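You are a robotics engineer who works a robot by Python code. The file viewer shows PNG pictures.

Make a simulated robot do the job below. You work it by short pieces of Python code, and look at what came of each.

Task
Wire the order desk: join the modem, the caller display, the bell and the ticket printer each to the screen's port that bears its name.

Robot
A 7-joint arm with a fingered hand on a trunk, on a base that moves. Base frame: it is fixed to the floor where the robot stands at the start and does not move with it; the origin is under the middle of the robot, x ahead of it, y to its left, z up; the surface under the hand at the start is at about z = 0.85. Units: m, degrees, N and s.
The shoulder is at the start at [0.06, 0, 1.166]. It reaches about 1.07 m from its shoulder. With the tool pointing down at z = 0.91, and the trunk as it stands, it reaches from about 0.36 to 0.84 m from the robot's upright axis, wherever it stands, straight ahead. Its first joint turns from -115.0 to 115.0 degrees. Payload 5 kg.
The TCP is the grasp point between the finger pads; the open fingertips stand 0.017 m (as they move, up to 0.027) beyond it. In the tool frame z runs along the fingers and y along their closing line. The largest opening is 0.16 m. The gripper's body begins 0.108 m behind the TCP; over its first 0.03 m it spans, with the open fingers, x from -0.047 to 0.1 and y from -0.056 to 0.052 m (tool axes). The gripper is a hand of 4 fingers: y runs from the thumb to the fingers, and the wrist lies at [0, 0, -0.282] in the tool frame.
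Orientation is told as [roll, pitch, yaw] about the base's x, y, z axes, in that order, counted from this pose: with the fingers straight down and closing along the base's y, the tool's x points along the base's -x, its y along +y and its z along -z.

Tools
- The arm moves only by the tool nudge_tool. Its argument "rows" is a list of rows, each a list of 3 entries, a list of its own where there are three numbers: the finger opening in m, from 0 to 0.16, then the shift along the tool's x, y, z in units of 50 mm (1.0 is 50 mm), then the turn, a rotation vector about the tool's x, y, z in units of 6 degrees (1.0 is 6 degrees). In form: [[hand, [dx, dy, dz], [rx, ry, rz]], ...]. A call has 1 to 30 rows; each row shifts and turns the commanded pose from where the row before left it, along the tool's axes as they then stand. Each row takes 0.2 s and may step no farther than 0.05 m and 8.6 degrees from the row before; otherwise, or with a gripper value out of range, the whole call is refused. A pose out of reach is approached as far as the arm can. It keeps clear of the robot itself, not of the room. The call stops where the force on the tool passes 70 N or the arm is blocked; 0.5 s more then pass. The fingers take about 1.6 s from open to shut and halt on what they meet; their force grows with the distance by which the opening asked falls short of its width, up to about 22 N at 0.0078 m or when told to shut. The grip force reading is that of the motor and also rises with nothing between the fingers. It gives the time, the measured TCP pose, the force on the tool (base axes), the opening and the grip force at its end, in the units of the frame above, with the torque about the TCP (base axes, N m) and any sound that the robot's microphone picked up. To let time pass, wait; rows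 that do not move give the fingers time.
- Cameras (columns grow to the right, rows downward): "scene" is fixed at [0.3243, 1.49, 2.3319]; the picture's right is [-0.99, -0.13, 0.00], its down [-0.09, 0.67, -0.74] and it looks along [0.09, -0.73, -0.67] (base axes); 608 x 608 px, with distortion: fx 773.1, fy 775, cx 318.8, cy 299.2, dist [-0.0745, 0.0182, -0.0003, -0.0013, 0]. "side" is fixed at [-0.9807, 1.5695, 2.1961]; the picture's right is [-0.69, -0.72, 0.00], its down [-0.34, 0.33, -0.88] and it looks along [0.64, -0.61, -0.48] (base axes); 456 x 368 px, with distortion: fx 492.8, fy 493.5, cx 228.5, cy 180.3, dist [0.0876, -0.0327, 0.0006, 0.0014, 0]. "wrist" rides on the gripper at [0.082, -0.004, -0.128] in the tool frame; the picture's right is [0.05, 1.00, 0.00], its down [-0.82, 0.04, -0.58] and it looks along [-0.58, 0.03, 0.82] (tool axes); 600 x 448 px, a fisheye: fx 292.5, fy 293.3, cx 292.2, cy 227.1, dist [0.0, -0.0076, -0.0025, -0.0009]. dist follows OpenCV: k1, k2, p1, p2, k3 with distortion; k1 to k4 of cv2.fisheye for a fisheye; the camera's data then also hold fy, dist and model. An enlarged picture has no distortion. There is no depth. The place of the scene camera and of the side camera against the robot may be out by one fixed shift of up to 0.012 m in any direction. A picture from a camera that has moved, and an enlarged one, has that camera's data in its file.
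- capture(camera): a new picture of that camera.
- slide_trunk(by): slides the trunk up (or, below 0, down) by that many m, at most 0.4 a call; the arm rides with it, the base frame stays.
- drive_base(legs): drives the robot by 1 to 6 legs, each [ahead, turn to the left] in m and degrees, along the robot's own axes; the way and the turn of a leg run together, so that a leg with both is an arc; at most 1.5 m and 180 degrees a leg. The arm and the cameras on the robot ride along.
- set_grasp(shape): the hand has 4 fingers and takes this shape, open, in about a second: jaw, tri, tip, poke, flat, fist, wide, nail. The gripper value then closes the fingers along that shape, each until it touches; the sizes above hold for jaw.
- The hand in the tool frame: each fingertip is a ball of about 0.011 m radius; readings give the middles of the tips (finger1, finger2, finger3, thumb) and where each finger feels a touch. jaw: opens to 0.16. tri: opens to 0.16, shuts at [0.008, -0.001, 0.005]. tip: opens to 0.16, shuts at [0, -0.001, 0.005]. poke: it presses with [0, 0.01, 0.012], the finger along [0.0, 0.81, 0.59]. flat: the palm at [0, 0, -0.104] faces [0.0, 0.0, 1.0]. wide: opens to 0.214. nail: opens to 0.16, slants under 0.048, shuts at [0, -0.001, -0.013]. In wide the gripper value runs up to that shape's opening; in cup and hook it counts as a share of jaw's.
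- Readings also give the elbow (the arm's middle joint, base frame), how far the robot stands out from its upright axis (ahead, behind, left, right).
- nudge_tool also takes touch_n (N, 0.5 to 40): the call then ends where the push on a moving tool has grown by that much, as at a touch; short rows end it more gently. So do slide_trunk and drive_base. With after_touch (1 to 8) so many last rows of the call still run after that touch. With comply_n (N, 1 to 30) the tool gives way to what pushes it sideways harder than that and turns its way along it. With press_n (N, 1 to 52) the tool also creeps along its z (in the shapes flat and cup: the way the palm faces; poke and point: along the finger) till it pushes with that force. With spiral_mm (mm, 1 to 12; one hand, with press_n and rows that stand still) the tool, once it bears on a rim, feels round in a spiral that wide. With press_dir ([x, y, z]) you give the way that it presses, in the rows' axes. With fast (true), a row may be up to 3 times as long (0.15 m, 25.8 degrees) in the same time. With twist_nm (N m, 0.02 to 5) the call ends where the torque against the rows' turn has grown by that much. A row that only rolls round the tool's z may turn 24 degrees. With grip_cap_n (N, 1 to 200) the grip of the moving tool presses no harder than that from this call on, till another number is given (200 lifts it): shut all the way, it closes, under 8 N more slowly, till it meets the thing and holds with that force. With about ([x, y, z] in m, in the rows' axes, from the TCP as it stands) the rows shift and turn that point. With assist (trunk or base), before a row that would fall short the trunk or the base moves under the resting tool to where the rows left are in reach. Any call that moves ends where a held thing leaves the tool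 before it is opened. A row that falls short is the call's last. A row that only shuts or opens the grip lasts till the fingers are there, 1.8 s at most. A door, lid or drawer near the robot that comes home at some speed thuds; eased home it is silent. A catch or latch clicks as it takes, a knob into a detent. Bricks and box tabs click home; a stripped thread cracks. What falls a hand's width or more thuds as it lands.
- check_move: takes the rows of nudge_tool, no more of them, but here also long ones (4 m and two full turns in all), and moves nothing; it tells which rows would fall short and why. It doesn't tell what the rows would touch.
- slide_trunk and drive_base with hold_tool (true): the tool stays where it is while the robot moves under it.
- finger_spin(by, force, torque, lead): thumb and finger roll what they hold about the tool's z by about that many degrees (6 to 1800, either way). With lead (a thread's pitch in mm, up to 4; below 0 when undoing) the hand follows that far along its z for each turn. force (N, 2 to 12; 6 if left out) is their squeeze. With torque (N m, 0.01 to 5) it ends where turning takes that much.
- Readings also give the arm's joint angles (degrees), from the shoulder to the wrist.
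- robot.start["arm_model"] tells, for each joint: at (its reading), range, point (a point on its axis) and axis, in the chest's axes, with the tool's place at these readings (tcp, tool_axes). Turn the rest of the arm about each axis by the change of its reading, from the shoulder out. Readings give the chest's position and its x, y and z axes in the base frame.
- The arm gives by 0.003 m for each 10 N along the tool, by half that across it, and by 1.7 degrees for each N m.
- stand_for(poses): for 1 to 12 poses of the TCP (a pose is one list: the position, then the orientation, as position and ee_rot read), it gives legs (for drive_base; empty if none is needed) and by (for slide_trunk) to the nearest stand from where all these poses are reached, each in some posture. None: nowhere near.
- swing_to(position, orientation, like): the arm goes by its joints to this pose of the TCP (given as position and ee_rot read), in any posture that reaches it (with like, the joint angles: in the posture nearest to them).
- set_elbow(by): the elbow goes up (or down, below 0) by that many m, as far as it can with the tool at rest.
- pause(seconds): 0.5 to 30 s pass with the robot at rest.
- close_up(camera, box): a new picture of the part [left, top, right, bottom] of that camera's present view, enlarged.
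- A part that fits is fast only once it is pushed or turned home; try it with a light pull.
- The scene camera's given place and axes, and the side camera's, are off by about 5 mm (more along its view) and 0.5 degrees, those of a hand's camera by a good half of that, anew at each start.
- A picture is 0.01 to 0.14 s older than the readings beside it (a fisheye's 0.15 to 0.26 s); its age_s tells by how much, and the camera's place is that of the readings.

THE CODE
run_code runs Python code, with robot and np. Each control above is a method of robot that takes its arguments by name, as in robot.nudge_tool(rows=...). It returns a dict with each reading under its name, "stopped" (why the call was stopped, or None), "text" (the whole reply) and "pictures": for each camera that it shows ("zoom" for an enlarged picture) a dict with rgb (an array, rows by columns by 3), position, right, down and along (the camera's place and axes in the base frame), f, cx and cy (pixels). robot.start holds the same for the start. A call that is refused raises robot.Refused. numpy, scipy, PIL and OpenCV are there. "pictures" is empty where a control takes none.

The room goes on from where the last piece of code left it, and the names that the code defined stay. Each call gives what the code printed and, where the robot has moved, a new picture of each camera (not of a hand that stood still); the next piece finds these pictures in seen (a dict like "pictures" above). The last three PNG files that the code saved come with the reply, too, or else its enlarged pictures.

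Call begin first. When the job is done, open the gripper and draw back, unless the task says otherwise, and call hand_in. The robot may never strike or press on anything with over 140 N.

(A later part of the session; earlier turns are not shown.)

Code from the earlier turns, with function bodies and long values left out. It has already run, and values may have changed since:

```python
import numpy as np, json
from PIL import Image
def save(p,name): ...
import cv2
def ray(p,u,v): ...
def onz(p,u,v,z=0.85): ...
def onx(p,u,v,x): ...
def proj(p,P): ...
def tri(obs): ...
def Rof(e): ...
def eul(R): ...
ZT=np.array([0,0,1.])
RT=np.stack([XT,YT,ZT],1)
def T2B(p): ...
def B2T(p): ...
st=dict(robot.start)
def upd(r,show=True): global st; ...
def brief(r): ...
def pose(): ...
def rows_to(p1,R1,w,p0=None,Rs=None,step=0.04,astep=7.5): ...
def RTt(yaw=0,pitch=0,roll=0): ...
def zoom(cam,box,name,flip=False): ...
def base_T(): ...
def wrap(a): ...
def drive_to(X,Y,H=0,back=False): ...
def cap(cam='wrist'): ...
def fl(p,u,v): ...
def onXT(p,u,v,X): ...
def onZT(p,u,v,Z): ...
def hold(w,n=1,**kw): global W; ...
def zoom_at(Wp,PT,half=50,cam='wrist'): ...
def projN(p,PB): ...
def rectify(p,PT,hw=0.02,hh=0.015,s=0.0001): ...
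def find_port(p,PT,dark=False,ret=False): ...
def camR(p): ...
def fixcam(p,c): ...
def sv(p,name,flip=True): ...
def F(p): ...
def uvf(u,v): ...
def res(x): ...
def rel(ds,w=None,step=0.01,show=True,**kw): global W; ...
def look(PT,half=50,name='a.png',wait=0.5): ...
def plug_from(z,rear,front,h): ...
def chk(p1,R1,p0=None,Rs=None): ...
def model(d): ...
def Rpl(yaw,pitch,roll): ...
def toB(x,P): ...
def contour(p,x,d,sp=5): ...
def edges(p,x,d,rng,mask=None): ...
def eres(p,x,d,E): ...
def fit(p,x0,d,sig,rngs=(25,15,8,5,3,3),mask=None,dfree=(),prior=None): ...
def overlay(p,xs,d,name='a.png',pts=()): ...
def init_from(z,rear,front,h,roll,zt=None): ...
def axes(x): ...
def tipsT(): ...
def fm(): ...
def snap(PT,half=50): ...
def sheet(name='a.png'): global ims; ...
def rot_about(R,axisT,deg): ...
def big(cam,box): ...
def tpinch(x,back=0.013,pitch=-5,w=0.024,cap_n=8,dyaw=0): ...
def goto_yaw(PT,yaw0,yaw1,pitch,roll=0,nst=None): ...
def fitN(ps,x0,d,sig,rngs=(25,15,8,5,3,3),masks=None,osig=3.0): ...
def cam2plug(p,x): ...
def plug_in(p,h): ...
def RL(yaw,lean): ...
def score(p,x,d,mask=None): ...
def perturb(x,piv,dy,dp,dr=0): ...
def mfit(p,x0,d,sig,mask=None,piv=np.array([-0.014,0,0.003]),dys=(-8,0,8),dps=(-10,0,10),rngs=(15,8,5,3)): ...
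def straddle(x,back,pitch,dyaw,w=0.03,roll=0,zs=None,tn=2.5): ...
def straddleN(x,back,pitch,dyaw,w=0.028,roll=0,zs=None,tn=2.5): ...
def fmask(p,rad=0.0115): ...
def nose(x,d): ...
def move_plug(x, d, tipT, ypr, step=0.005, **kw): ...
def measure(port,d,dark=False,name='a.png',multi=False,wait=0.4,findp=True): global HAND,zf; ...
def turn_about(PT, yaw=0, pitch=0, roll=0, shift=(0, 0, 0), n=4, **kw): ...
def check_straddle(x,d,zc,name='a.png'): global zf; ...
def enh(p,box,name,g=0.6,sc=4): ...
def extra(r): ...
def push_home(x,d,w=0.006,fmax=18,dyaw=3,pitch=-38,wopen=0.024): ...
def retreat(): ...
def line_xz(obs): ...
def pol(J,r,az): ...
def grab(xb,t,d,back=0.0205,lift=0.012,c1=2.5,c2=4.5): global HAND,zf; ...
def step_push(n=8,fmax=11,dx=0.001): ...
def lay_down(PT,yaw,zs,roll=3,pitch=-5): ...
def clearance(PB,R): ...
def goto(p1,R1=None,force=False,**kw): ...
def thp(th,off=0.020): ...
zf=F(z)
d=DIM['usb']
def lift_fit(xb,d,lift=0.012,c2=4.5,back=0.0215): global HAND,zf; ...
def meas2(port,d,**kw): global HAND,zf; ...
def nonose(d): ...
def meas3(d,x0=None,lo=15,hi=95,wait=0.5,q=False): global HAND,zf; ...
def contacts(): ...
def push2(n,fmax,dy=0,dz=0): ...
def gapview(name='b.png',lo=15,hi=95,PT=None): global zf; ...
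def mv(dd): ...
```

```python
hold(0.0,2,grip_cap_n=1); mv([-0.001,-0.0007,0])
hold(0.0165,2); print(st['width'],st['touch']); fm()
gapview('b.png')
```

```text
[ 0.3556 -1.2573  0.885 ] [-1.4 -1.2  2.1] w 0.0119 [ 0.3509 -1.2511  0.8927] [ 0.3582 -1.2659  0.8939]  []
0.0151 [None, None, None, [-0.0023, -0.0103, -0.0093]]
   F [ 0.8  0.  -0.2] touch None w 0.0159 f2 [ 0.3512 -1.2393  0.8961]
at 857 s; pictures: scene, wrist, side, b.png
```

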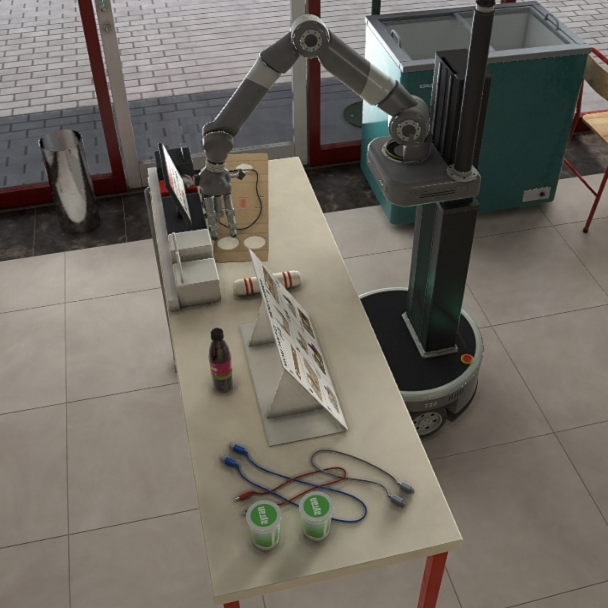

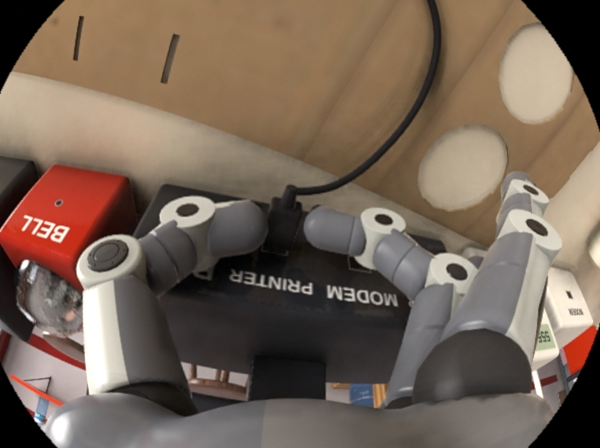

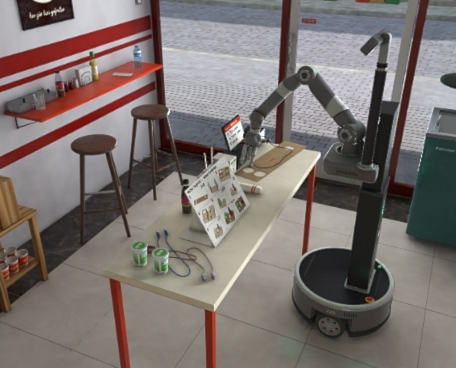

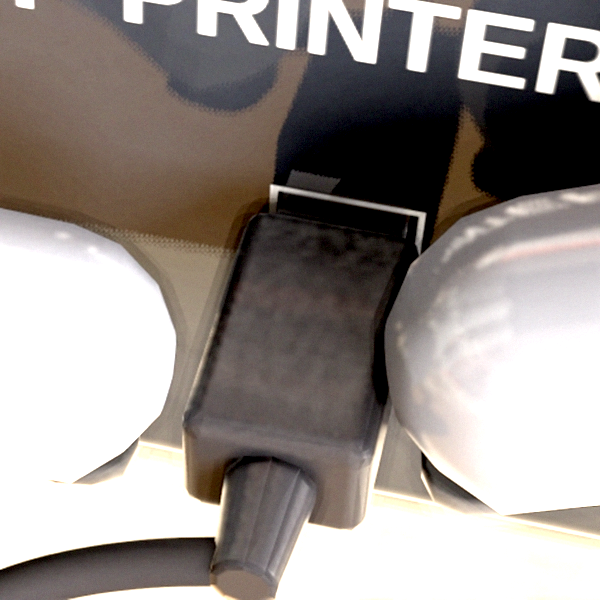

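```python
hold(0.028,2); rel([-0.004,0,0.035],step=0.012,show=False)
goto(T2B([0.31,-1.2583,0.96]),RTt(2,-42),step=0.02,astep=7)
upd(robot.set_grasp(shape='tip'),False); W=0.16; hold(0.03,3)
goto(T2B([0.345,-1.2583,0.915]),RTt(2,-42),step=0.02)
gapview('b.png',hi=130)
xg=np.array([0.373,-1.2583,0.889,0,-5,0]); x3=meas3(d,x0=xg,wait=0)
```

```text
t 861.1 posT [ 0.3108 -1.2581  0.9595] rot [-0.1, -41.9, 22.9] F_T [-0.4662  0.1808 -0.1   ] w 0.0281 gf 0.1 stop None
t 866.4 posT [ 0.3458 -1.2571  0.9153] rot [-0.1, -42.1, 23.0] F_T [ 0.2283 -0.5176  0.1   ] w 0.0307 gf 0.0 stop None
plug [ 0.3705 -1.2589  0.8904] [ 0.6 -3.9 -0.5] nose [ 0.3801 -1.2588  0.8911] f3 0.3644 hand [  0.  -42.1   1.9] pads [-20.3  20.9 -19.4  21.6]
at 867 s; pictures: scene, wrist, side, b.png, a.png
```

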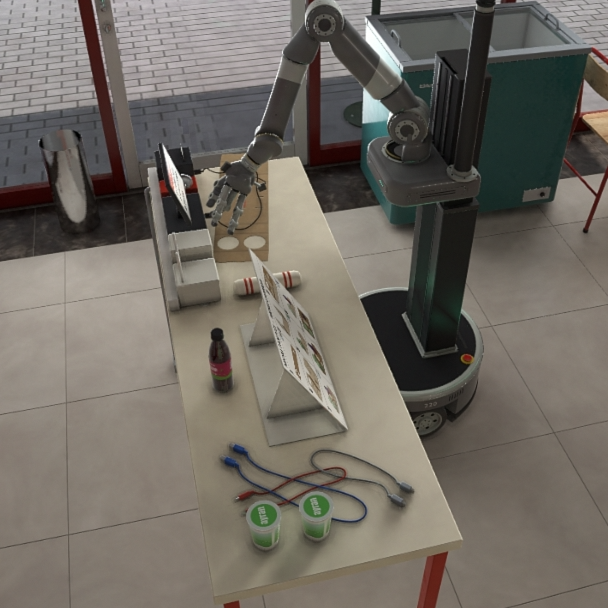

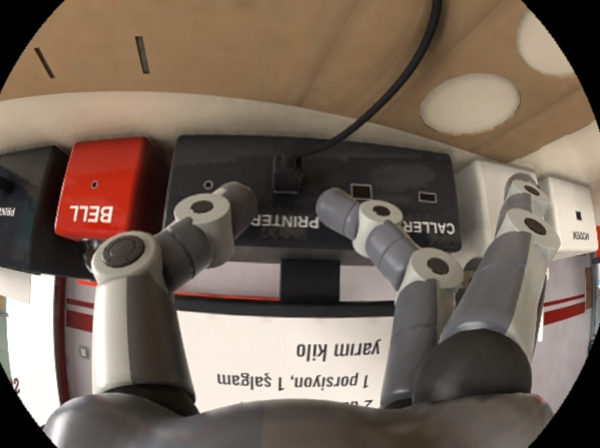

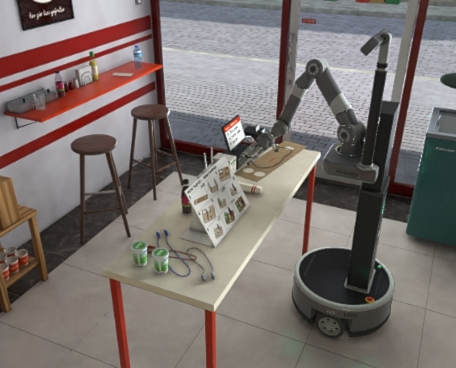

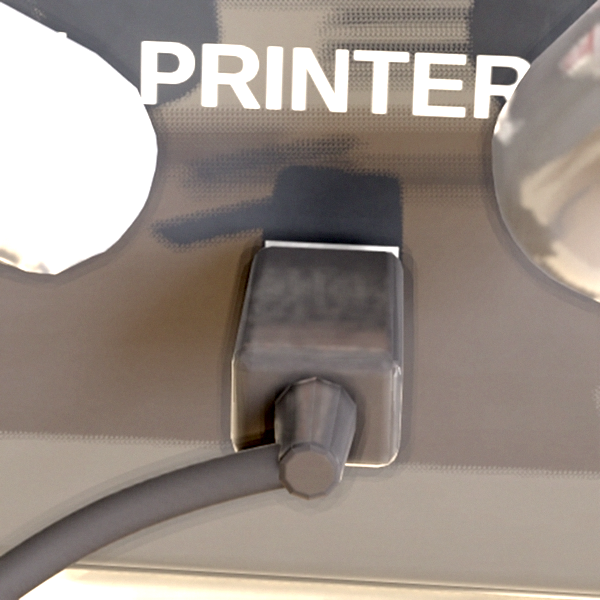

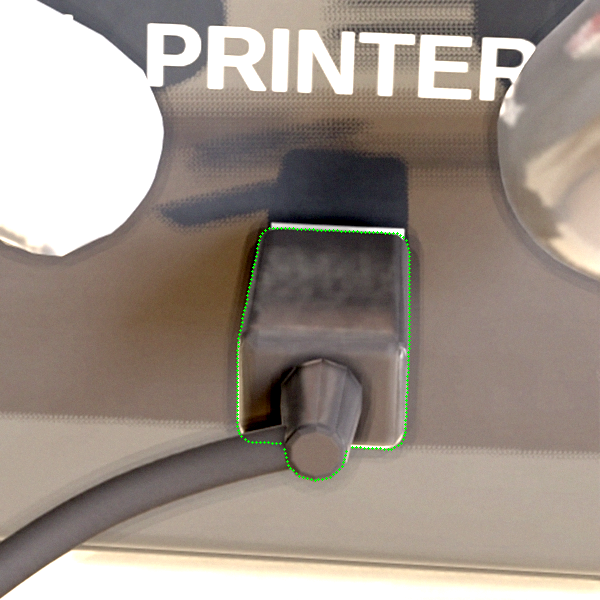

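```python
def tip_regrip(x,back=0.021,dyaw=4,pitch=-45,cap_n=12,wopen=0.026):
    ax=Rpl(*x[3:])[:,0]; pc=x[:3]-ax*back
    Rg=RTt(dyaw,pitch); tc=T2B(pc)-Rg@np.array([0,-0.0005,0.005])
    goto(tc+ZT*0.012,Rg,w=wopen,step=0.01,show=False); hold(wopen,1)
    goto(tc,Rg,step=0.004,touch_n=3)
    upd(robot.pause(seconds=0.5),False)
    tp=tipsT(); e=pc-(tp[1]+tp[3])/2; print('err',e)
    rel(e,show=False)
    hold(0.0,3,grip_cap_n=3); fm(); hold(0.0,2,grip_cap_n=cap_n); fm()
tip_regrip(x3)
print(contacts(), tipsT()[2][0]+0.0095)
x3=meas3(d,x0=x3)
```

```text
t 869.6 posT [ 0.3442 -1.2587  0.8923] rot [-0.1, -45.2, 25.5] F_T [-0.4091  0.0514  1.3   ] w 0.0274 gf 0.0 stop None
err [ 0.002   0.001  -0.0001]
   F [ 0.5 -0.7  0.6] touch [None, [0.0004, 0.0074, 0.0057], None, [0.0002, -0.0093, 0.005]] w 0.0108 f2 [ 0.3497 -1.2423  0.8885]
   F [ 0.3 -0.2  0.6] touch [None, [0.0007, 0.0063, 0.0058], None, [0.0005, -0.0087, 0.004]] w 0.0118 f2 [ 0.3494 -1.2437  0.8897]
[None, array([ 0.3492, -1.2522,  0.889 ]), None, array([ 0.3492, -1.2672,  0.8904])] 0.37333066864249076
plug [ 0.3705 -1.2596  0.8902] [-0.7 -3.7 -0.7] nose [ 0.3801 -1.2598  0.8908] f3 0.3733 hand [ -0.1 -45.3   4.3] pads [-21.3   1.1 -18.8   1.1]
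at 875 s; pictures: scene, wrist, side, a.png
```

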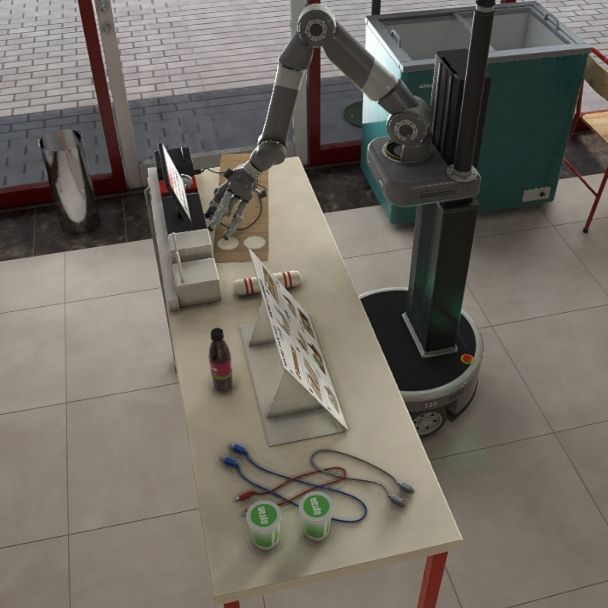

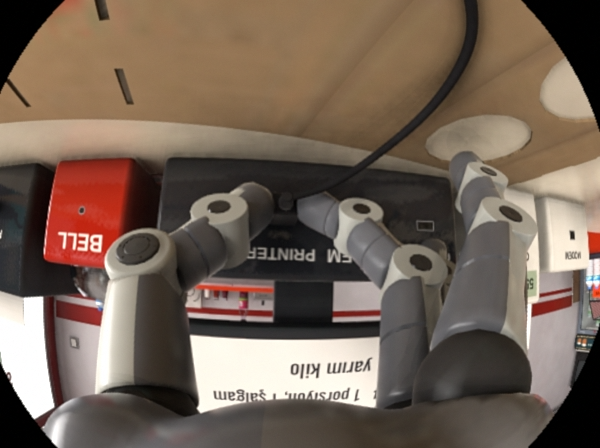

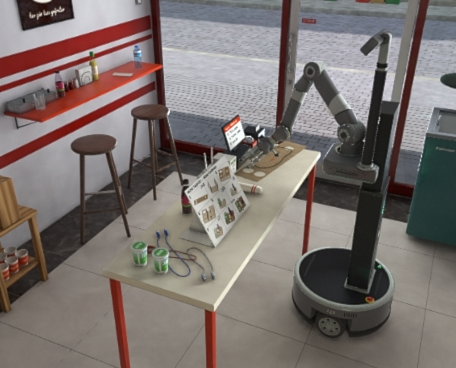

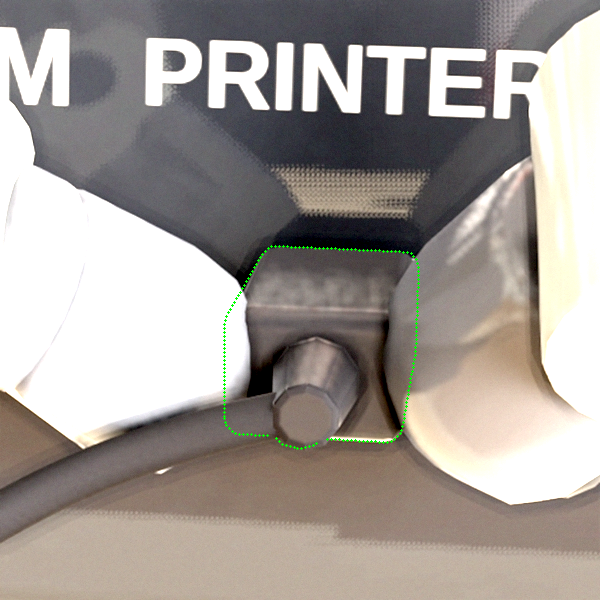

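```python
r=turn_about(nose(x3,d),yaw=2,pitch=3,shift=(0,0.0003,0.0004),n=3); fm()
push2(7,12)
x3=meas3(d)
```

```text
t 876.2 posT [ 0.3483 -1.2592  0.8952] rot [0.4, -42.1, 27.2] F_T [ 0.7916  0.6583 -1.1   ] w 0.0119 gf 12.0 stop None
   F [-0.2 -0.5  0.6] touch [None, [0.0002, 0.0066, 0.0059], None, [-0.0001, -0.0088, 0.0043]] w 0.0119 f2 [ 0.3509 -1.2441  0.8911]
   [ 0.3486 -1.2594  0.895 ] [-1.4  0.1 -0.6] w 0.0121 [ 0.3519 -1.2519  0.8908] [ 0.352  -1.2687  0.8921]  []
   [ 0.3489 -1.2592  0.895 ] [-4.2 -0.1 -1.2] w 0.0122 [ 0.3523 -1.2515  0.8901] [ 0.3524 -1.2674  0.8918]  []
   [ 0.3468 -1.2606  0.8961] [-5.6  0.4 -0.1] w 0.0122 [ 0.3498 -1.252   0.8918] [ 0.3506 -1.2699  0.8933]  []
   [ 0.3477 -1.26    0.893 ] [-7.  -0.1  0.6] w 0.0123 [ 0.3516 -1.2527  0.8885] [ 0.3513 -1.2685  0.8896]  []
   [ 0.3477 -1.26    0.893 ] [-6.9  0.5  0.6] w 0.0123 [ 0.3507 -1.2523  0.8886] [ 0.351  -1.2686  0.8903]  []
   [ 0.3478 -1.2602  0.8935] [-10.7   0.5   1. ] w 0.0127 [ 0.3504 -1.2515  0.8906] [ 0.3507 -1.2675  0.8902]  []
   [ 0.3487 -1.2603  0.8945] [-11.3  -0.2   0.4] w 0.013 [ 0.3505 -1.2528  0.8905] [ 0.3518 -1.268   0.8913]  []
plug [ 0.3725 -1.2607  0.8917] [ 3.1 -2.5 -1.3] nose [ 0.3821 -1.2601  0.8921] f3 0.3736 hand [  0.6 -41.9   5.9] pads [-20.4   0.  -19.8   0.5]
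at 884 s; pictures: scene, wrist, side, a.png
```

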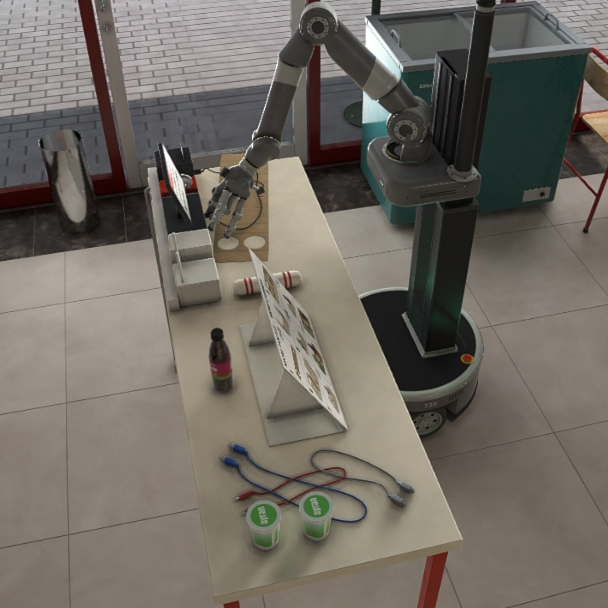

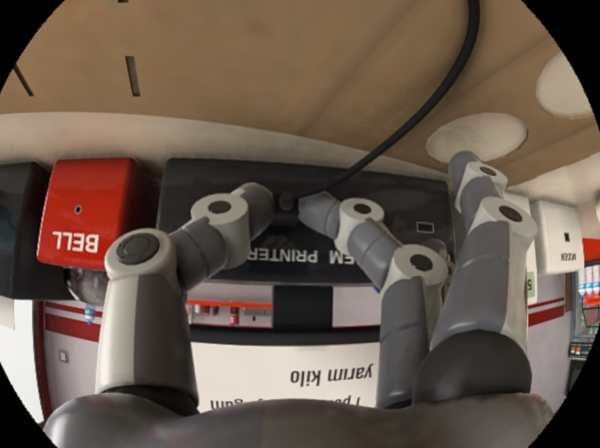

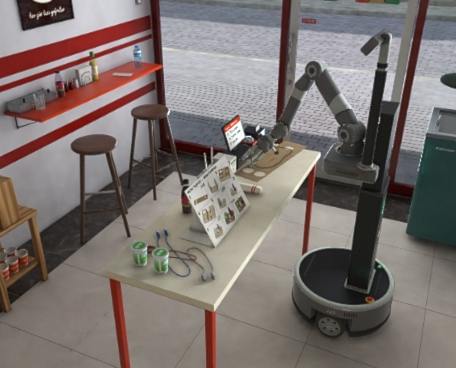

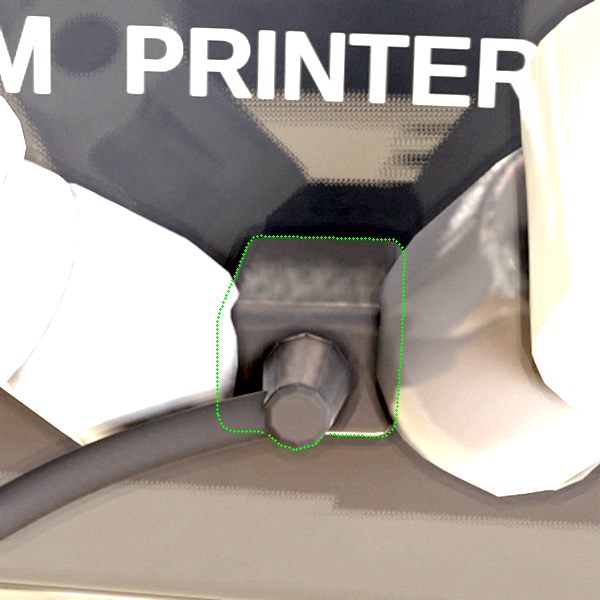

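```python
mv([-0.003,0,0])
Wb=cap()
z=robot.close_up(camera='wrist',box=[405,207,445,247])['pictures']['zoom']
im=np.asarray(z['rgb']).astype(float); Image.fromarray((255*np.clip((im-10)/120,0,1)**0.8).astype(np.uint8)[::-1,::-1]).save('a.png')
import os; print(sorted([f for f in os.listdir('.') if f.endswith('png')]))
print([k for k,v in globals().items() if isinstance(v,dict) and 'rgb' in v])
```

```text
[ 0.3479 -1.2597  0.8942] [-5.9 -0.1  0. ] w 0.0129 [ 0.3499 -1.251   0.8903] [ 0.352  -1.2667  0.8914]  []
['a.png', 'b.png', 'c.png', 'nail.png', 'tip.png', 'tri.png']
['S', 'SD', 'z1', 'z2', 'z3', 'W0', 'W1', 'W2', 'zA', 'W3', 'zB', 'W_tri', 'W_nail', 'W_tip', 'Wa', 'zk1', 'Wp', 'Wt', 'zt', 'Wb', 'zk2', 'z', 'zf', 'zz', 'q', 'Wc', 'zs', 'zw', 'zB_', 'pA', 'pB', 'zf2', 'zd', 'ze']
at 885 s; pictures: scene, wrist, side, a.png
```

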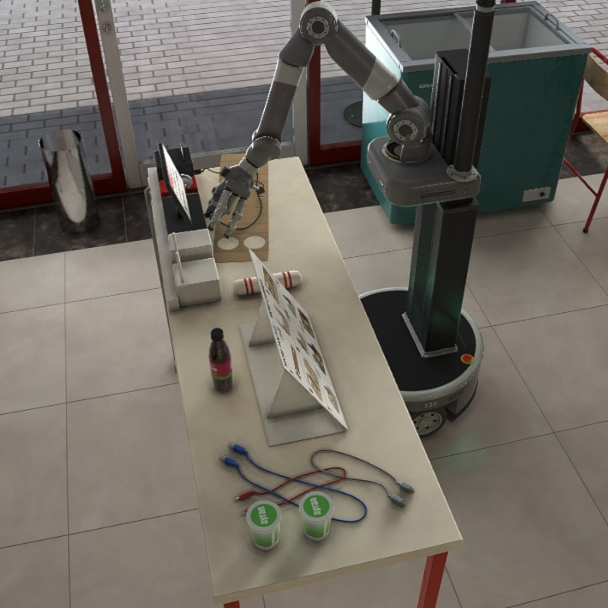

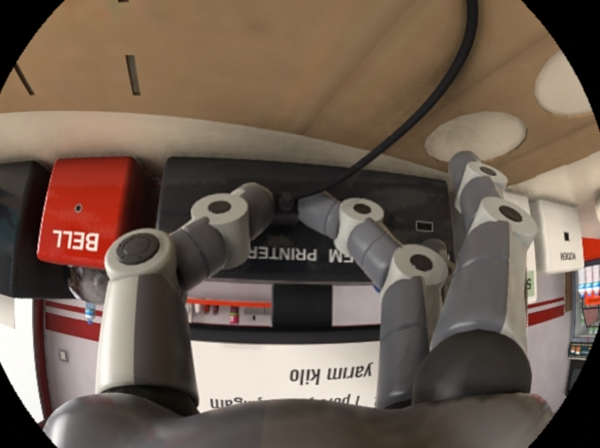

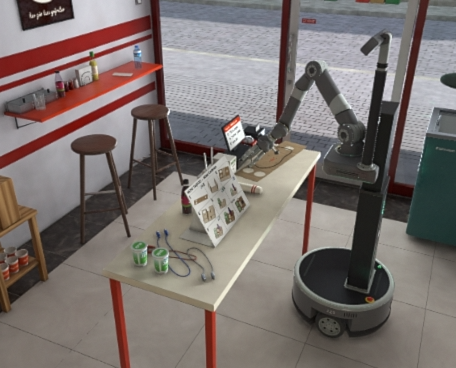

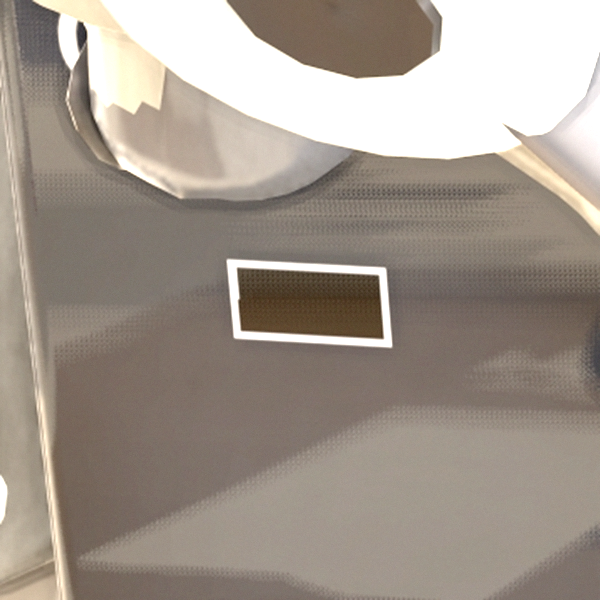

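```python
names=['z1','z2','z3','zA','zB','zk1','zk2','zt','zs','zw','zB_','pA','pB','zf2','zd','ze']
tiles=[]
for n_ in names:
    im=np.asarray(globals()[n_]['rgb']).astype(float); im=(255*(im/255)**0.7).astype(np.uint8)[::-1,::-1]
    im=cv2.resize(np.ascontiguousarray(im),(330,330),interpolation=cv2.INTER_AREA); cv2.putText(im,n_,(5,20),0,0.7,(255,255,0),2); tiles.append(im)
Image.fromarray(np.vstack([np.hstack(tiles[i:i+4]) for i in range(0,16,4)])).save('a.png')
```

```text
at 885 s; pictures: a.png
```

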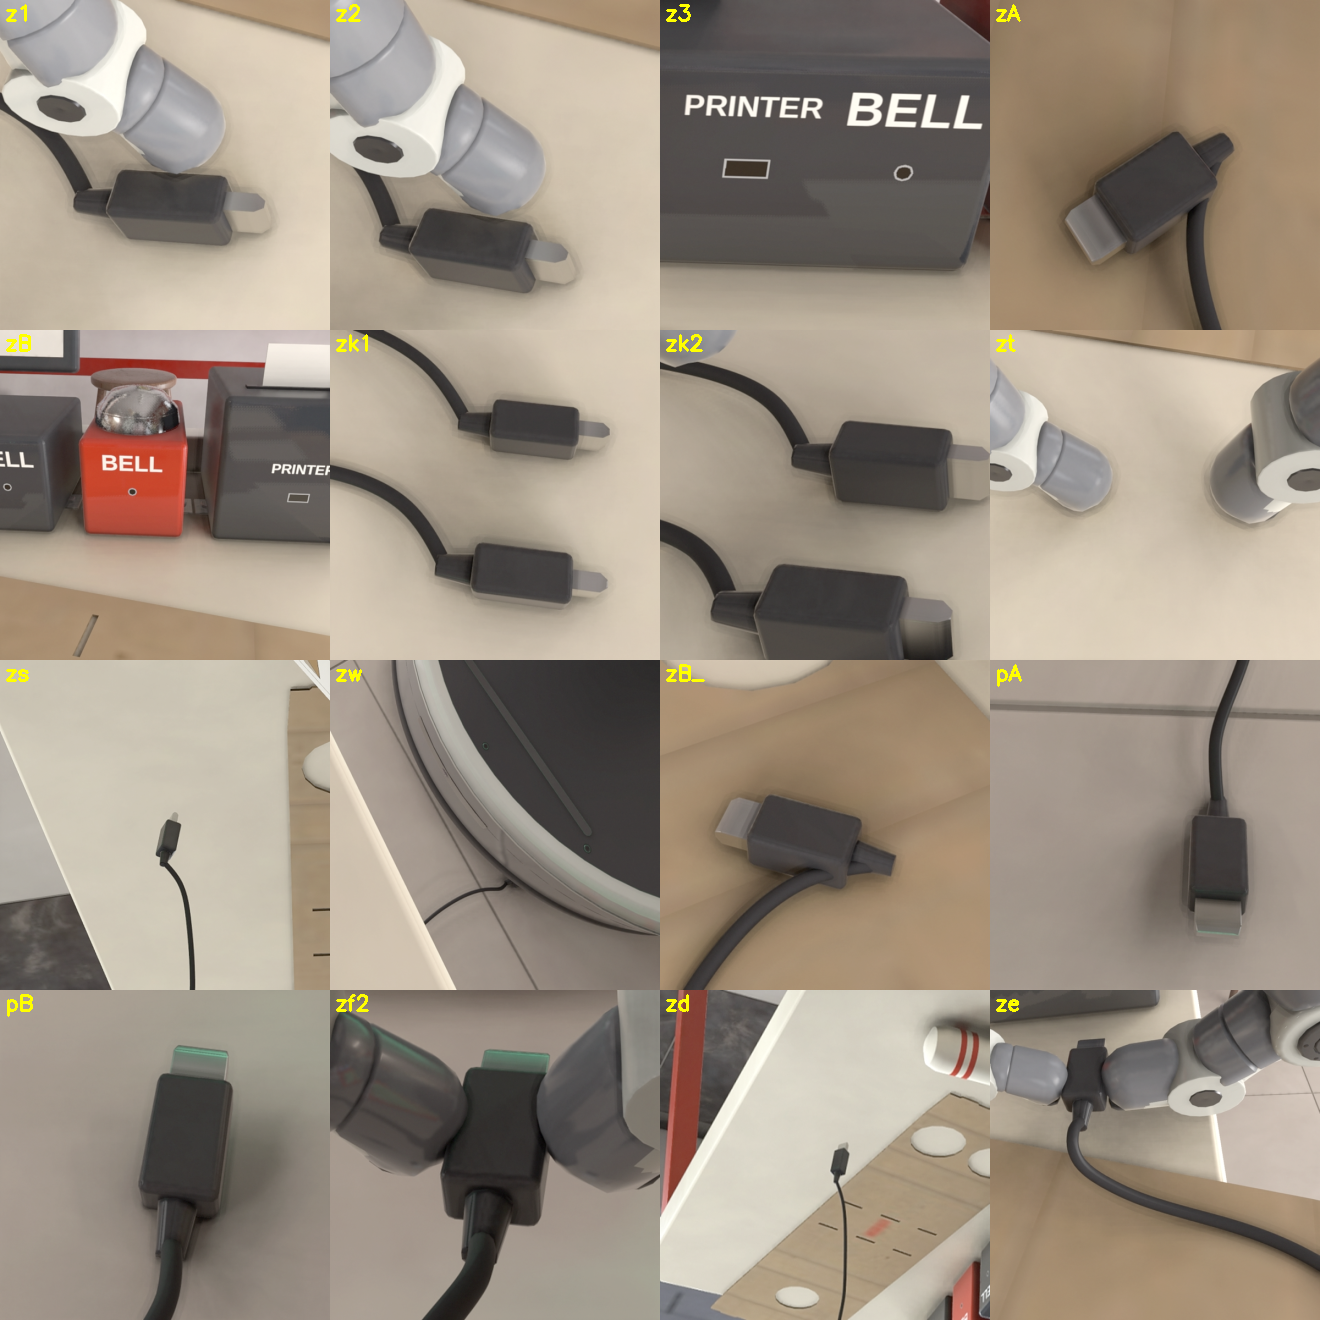

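```python
hold(0.0,1,grip_cap_n=15)
for dd in ([0.002,0.001,0],[0.001,0.001,0],[0,0,0.001],[0,0,0.001],[0.0005,-0.001,0],[0,0,-0.0015],[0,0,-0.0015],[0.0005,0.001,0.001]):
    f=mv(dd)
    if f[0]<-15 or st['touch'][2] is not None: break
x3=meas3(d)
```

```text
[ 0.3483 -1.2594  0.8938] [-9.  -1.  -0.3] w 0.013 [ 0.3513 -1.2526  0.8897] [ 0.3517 -1.2685  0.8906]  []
   [ 0.3496 -1.259   0.8936] [-11.6  -1.3  -0.2] w 0.0131 [ 0.3519 -1.2519  0.8894] [ 0.3528 -1.2675  0.8905]  []
   [ 0.3488 -1.2584  0.8946] [-9.4 -2.  -0.2] w 0.0131 [ 0.3515 -1.2516  0.8917] [ 0.3521 -1.2666  0.892 ]  []
   [ 0.3485 -1.2588  0.896 ] [-9.8 -1.6 -0.4] w 0.0131 [ 0.3513 -1.2521  0.8922] [ 0.3524 -1.267   0.8936]  []
   [ 0.3492 -1.259   0.896 ] [-9.1 -1.3  0.1] w 0.0131 [ 0.3519 -1.2513  0.8923] [ 0.353  -1.2677  0.8932]  []
   [ 0.3504 -1.2602  0.8955] [-8.9 -0.4 -0.9] w 0.0131 [ 0.3531 -1.2528  0.8927] [ 0.3533 -1.2687  0.8928]  []
   [ 0.3506 -1.259   0.8929] [-7.6 -1.   1.2] w 0.0131 [ 0.353  -1.251   0.8897] [ 0.3537 -1.2678  0.8896]  []
   [ 0.3508 -1.2588  0.8929] [-8.9 -2.4  2.3] w 0.0131 [ 0.353  -1.251   0.8892] [ 0.3544 -1.2673  0.8899]  []
plug [ 0.3746 -1.2594  0.8908] [ 0.  -3.  -1.3] nose [ 0.3842 -1.2593  0.8913] f3 0.3765 hand [  0.4 -41.9   5.6] pads [-21.1  -0.5 -19.   -0. ]
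at 894 s; pictures: scene, wrist, side, a.png
```

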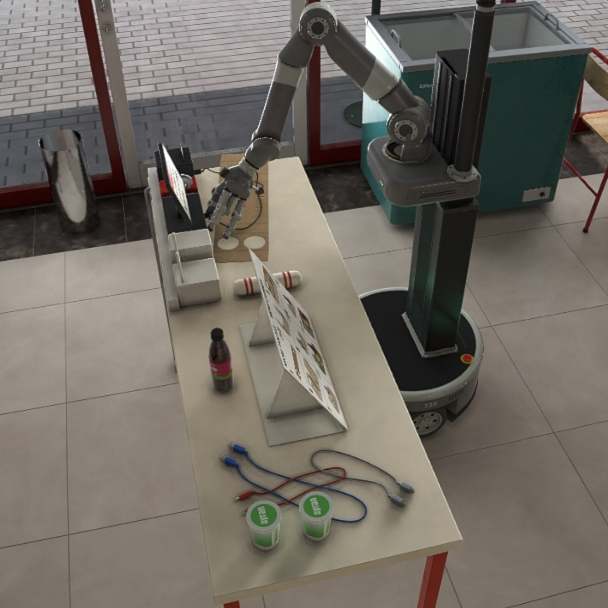

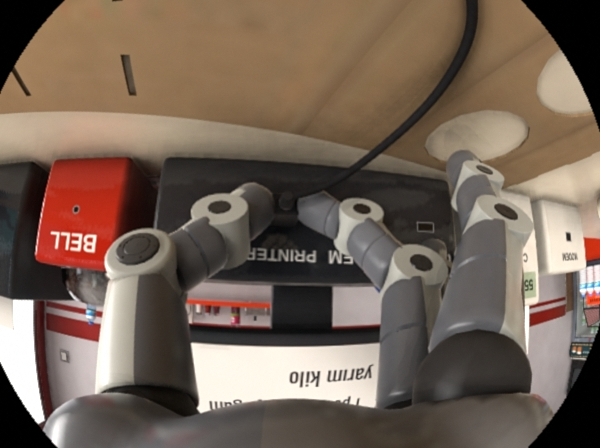

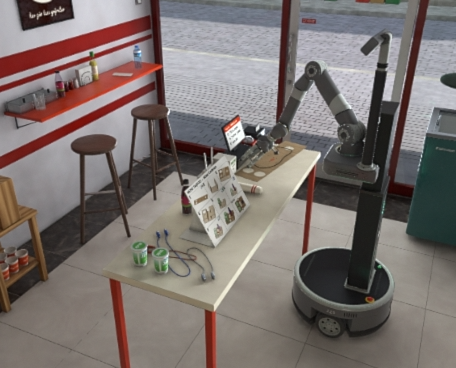

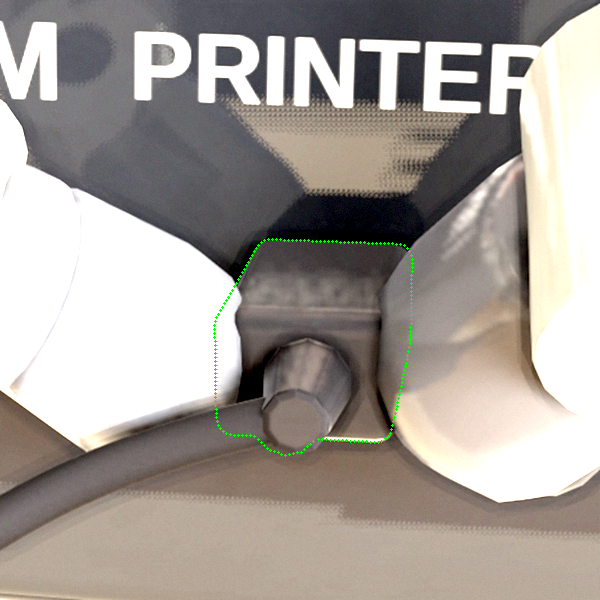

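```python
mv([0,0,0.001]); mv([-0.003,-0.0005,0])
hold(0.024,2,grip_cap_n=200); fm()
rel([-0.006,0,0.016],show=False)
x3=meas3(d,x0=x3)
x4=x3.copy(); x4[3:]=0; x4[1]=x3[1]; print(x4)
push_home(x4,d,fmax=22)
gapview('b.png',hi=130)
```

```text
[ 0.3507 -1.259   0.895 ] [-9.  -1.3  0.1] w 0.0131 [ 0.3535 -1.2522  0.8918] [ 0.3543 -1.2677  0.8918]  []
   [ 0.3503 -1.2592  0.8949] [-3.8 -0.1 -0.4] w 0.013 [ 0.3523 -1.2517  0.8909] [ 0.3549 -1.2687  0.8922]  []
   F [-1.2 -0.3  0.1] touch None w 0.0239 f2 [ 0.3547 -1.2358  0.8889]
plug [ 0.3735 -1.259   0.8912] [ 1.  -0.2 -1.5] nose [ 0.3831 -1.2589  0.8912] f3 0.3559 hand [  0.3 -42.1   6. ] pads [-26.1  15.1 -23.   15.3]
[ 0.3735 -1.259   0.8912  0.      0.      0.    ]
t 902.6 posT [ 0.3304 -1.2583  0.895 ] rot [-0.2, -37.6, 24.3] F_T [0.5385 0.0057 0.4   ] w 0.024 gf 0.0 stop None
0.0078 None
t 906.7 posT [ 0.3378 -1.26    0.897 ] rot [-0.1, -37.7, 24.3] F_T [-1.7449 -0.074   0.8   ] w 0.0042 gf 0.1 stop stopped in row 11: the force on the tool changed by as much as was asked; the commanded pose now lies on the row's line, as far along as the tool got
[None, None, None, [-0.0073, -0.0094, 0.0101]] []
   X 0.3387 [-2.4 -1.8  0.2] w 0.0072 [False, False, False, True] []
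   X 0.3394 [-5.8 -0.2  0.3] w 0.0062 [False, True, False, True] []
   X 0.3393 [-5.7 -1.   0.7] w 0.005 [False, True, False, True] []
   X 0.3398 [-6.  -1.1  0.5] w 0.0056 [False, True, False, True] []
   X 0.3401 [-8.5 -0.8  1.4] w 0.0057 [False, True, False, True] []
   X 0.34 [-8.1 -0.8  0.3] w 0.0064 [False, True, False, True] []
   X 0.3407 [-9.  -1.8  2.1] w 0.0084 [False, True, False, True] ['heard: snap']
   X 0.3433 [-10.4  -1.    0.7] w 0.0079 [False, True, False, True] []
   X 0.3433 [-10.3  -1.3   0.9] w 0.0079 [False, True, False, True] []
   X 0.3438 [-13.   -0.3   1.5] w 0.0079 [False, True, False, True] []
   X 0.3439 [-13.8  -0.7   2.4] w 0.0079 [False, True, False, True] []
   X 0.342 [-16.2   0.4   1.5] w 0.008 [False, True, False, True] []
   X 0.3424 [-17.6   0.2   1.9] w 0.0083 [False, True, False, True] []
   X 0.3429 [-19.    0.1   1.5] w 0.0089 [False, True, False, True] []
   X 0.343 [-20.7  -0.6   2.3] w 0.009 [False, True, False, True] []
   X 0.3431 [-22.4  -0.3   2.7] w 0.0091 [False, True, False, True] []
at 924 s; pictures: scene, wrist, side, a.png, b.png
```

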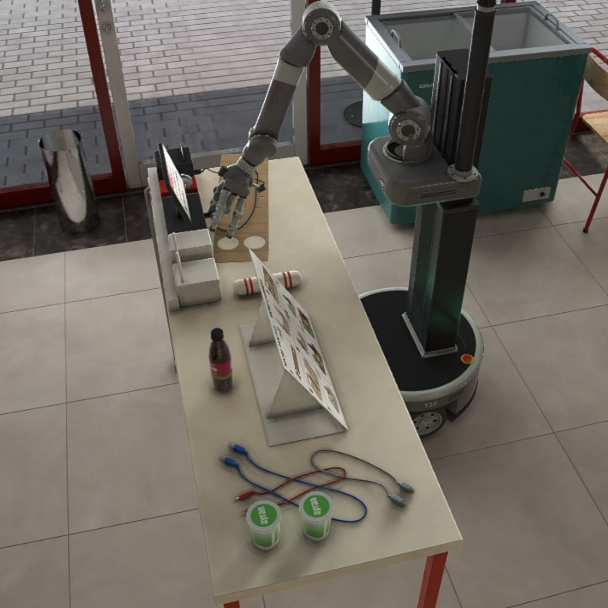

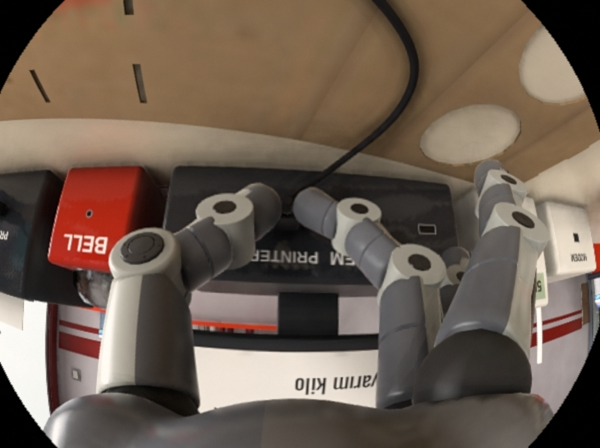

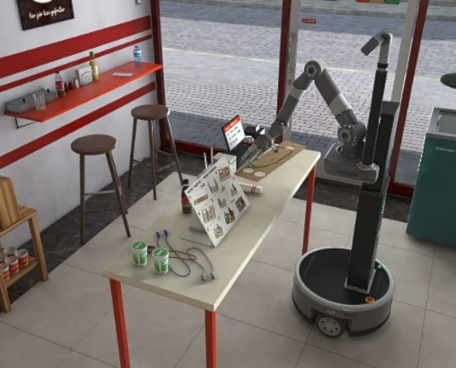

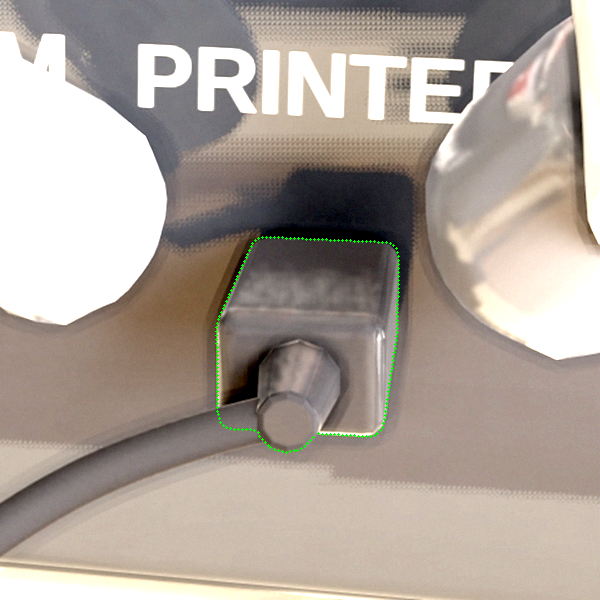

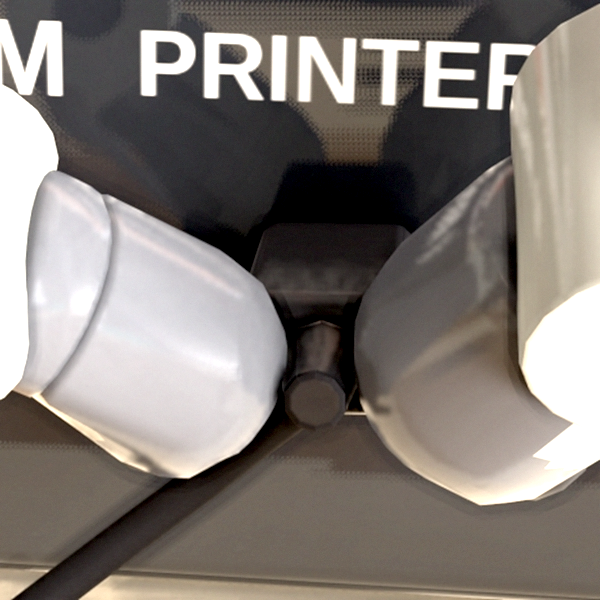

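```python
rel([-0.015,0,0],step=0.002); fm(); hold(0.026,2); rel([-0.008,0,0.035],step=0.01)
goto(T2B([0.325,-1.2583,0.95]),RTt(8,-5),w=0.06,step=0.02)
gapview('b.png',hi=130)
x3=meas3(d,x0=[0.3775,-1.2587,0.8905,0,0,0],wait=0)
```

```text
t 925.6 posT [ 0.3411 -1.258   0.8954] rot [-0.1, -37.7, 24.3] F_T [ 0.1254 -1.3358  1.1   ] w 0.0067 gf 2.6 stop None
   F [-0.1 -0.5  0.9] touch [None, [0.0, 0.0029, 0.0067], None, [-0.0075, -0.0081, 0.0098]] w 0.0045 f2 [ 0.3434 -1.2465  0.8902]
t 928.9 posT [ 0.3311 -1.2597  0.9308] rot [-0.2, -37.7, 24.4] F_T [ 0.2492 -0.7402 -0.4   ] w 0.0248 gf 0.0 stop None
t 930.4 posT [ 0.3252 -1.2578  0.9514] rot [0.0, -5.0, 29.2] F_T [-0.2074  0.295   0.1   ] w 0.0592 gf 0.1 stop None
plug [ 0.3781 -1.2582  0.8912] [ 0.8 -3.3  0.9] nose [ 0.3877 -1.2581  0.8918] f3 0.3454 hand [-0.1 -5.   8. ] pads [-53.1  54.8 -43.4  58.3]
at 931 s; pictures: scene, wrist, side, b.png, a.png
```

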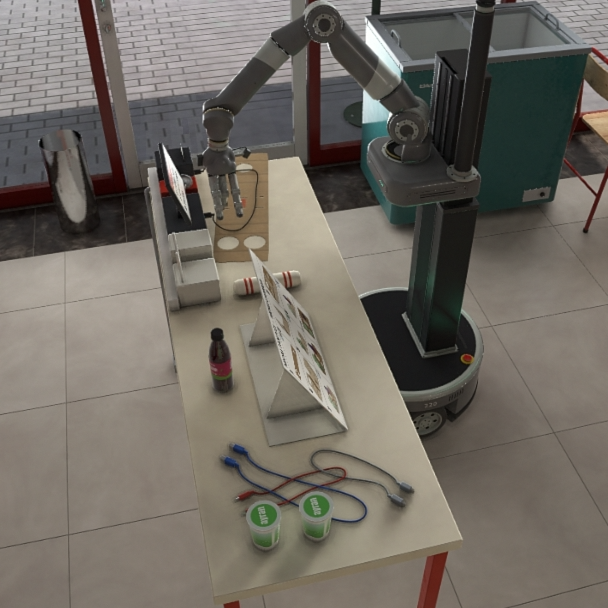

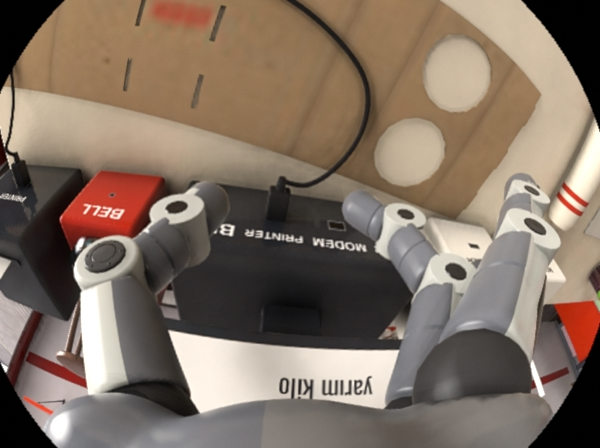

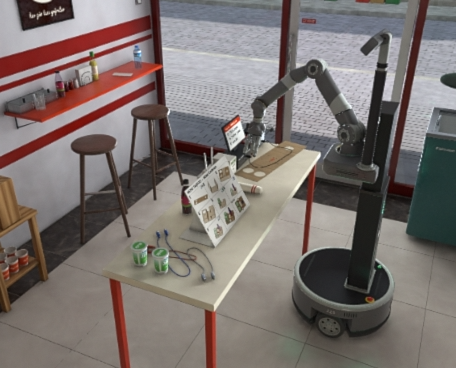

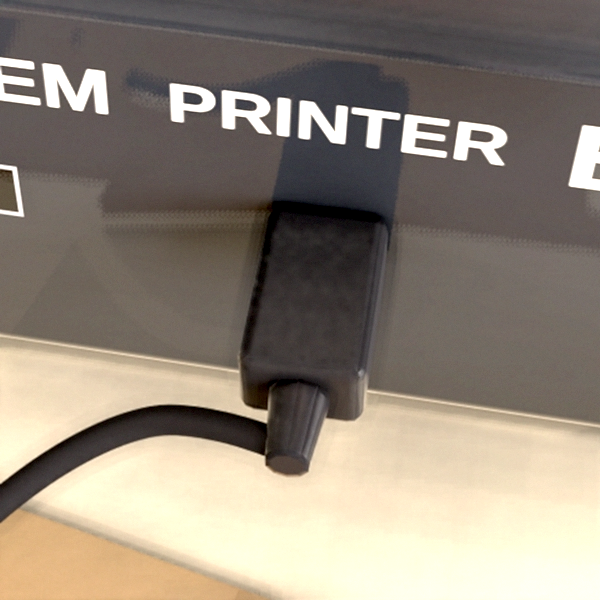

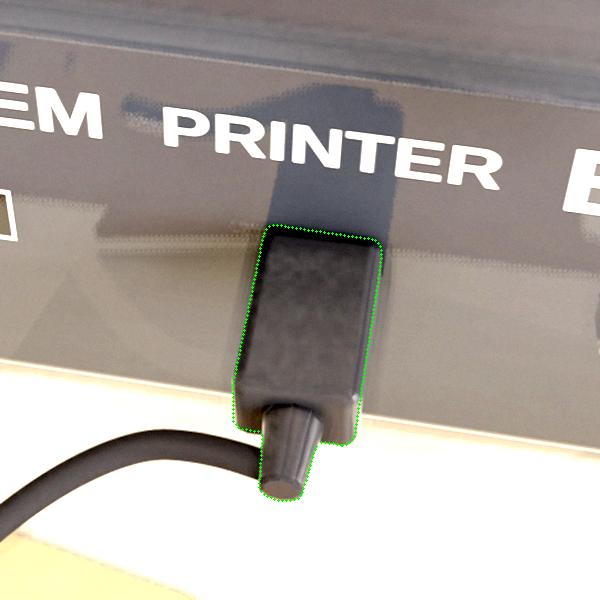

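```python
print(base_T())
goto(T2B([0.20,-1.25,1.05]),RTt(0,-5),step=0.04)
r=upd(robot.slide_trunk(by=0.2)); print(r['text'])
goto(T2B([0.15,-1.20,1.30]),RTt(0,-5),step=0.04)
S=cap('scene'); z=robot.close_up(camera='scene',box=[205,400,425,580])['pictures']['zoom']; Image.fromarray(np.asarray(z['rgb']).astype(np.uint8)).save('a.png')
```

```text
(np.float64(-0.3151730673369329), np.float64(-1.1806259516144093), 0.40000000000000213)
t 932.3 posT [ 0.1986 -1.2505  1.0491] rot [-0.2, -5.2, 21.6] F_T [-0.4662  0.1808  0.9   ] w 0.0594 gf 0.0 stop None
t 935.2 posT [ 0.1994 -1.2473  1.2437] rot [-0.1, -5.0, 21.5] F_T [ 0.0932 -0.0362 -0.4   ] w 0.0594 gf 0.1 stop None
t: 935.2
position: [0.7678, -0.4924, 1.2437]
ee_rot: [-0.1, -5.0, 21.5]
contact_force: [0.1, 0.0, -0.4]
ft_torque: [-0.02, -0.02, 0.0]
width: 0.0594
gripper_force: 0.1
shape: tip
fingertips: [[0.03, 0.1252, -0.0157], [-0.0007, 0.0404, 0.0075], [-0.0292, 0.1239, -0.0141], [-0.0001, -0.0426, 0.0049]]
joint angles: [30.3, 11.6, 22.7, 120.1, -19.0, 51.6, -108.0]
elbow: [0.4338, -0.5941, 1.751]
out of reach, approached as far as the arm can: row 1
trunk travel left (down, up): [-0.99, 0.0]
robot x, y, heading: [0.2639, -0.6163, 21.6]
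stands out: [0.554, 0.302, 0.345, 0.345]
chest position: [0.2653, -0.6168, 1.3789]
chest axes: [[0.9288, 0.3705, 0.0001], [-0.3705, 0.9288, -0.0001], [-0.0001, 0.0001, 1.0]]
t 937.0 posT [ 0.149  -1.2015  1.3013] rot [-0.1, -5.1, 21.1] F_T [0.8334 0.213  0.1   ] w 0.0594 gf 0.0 stop None
at 937 s; pictures: scene, wrist, side, a.png
```

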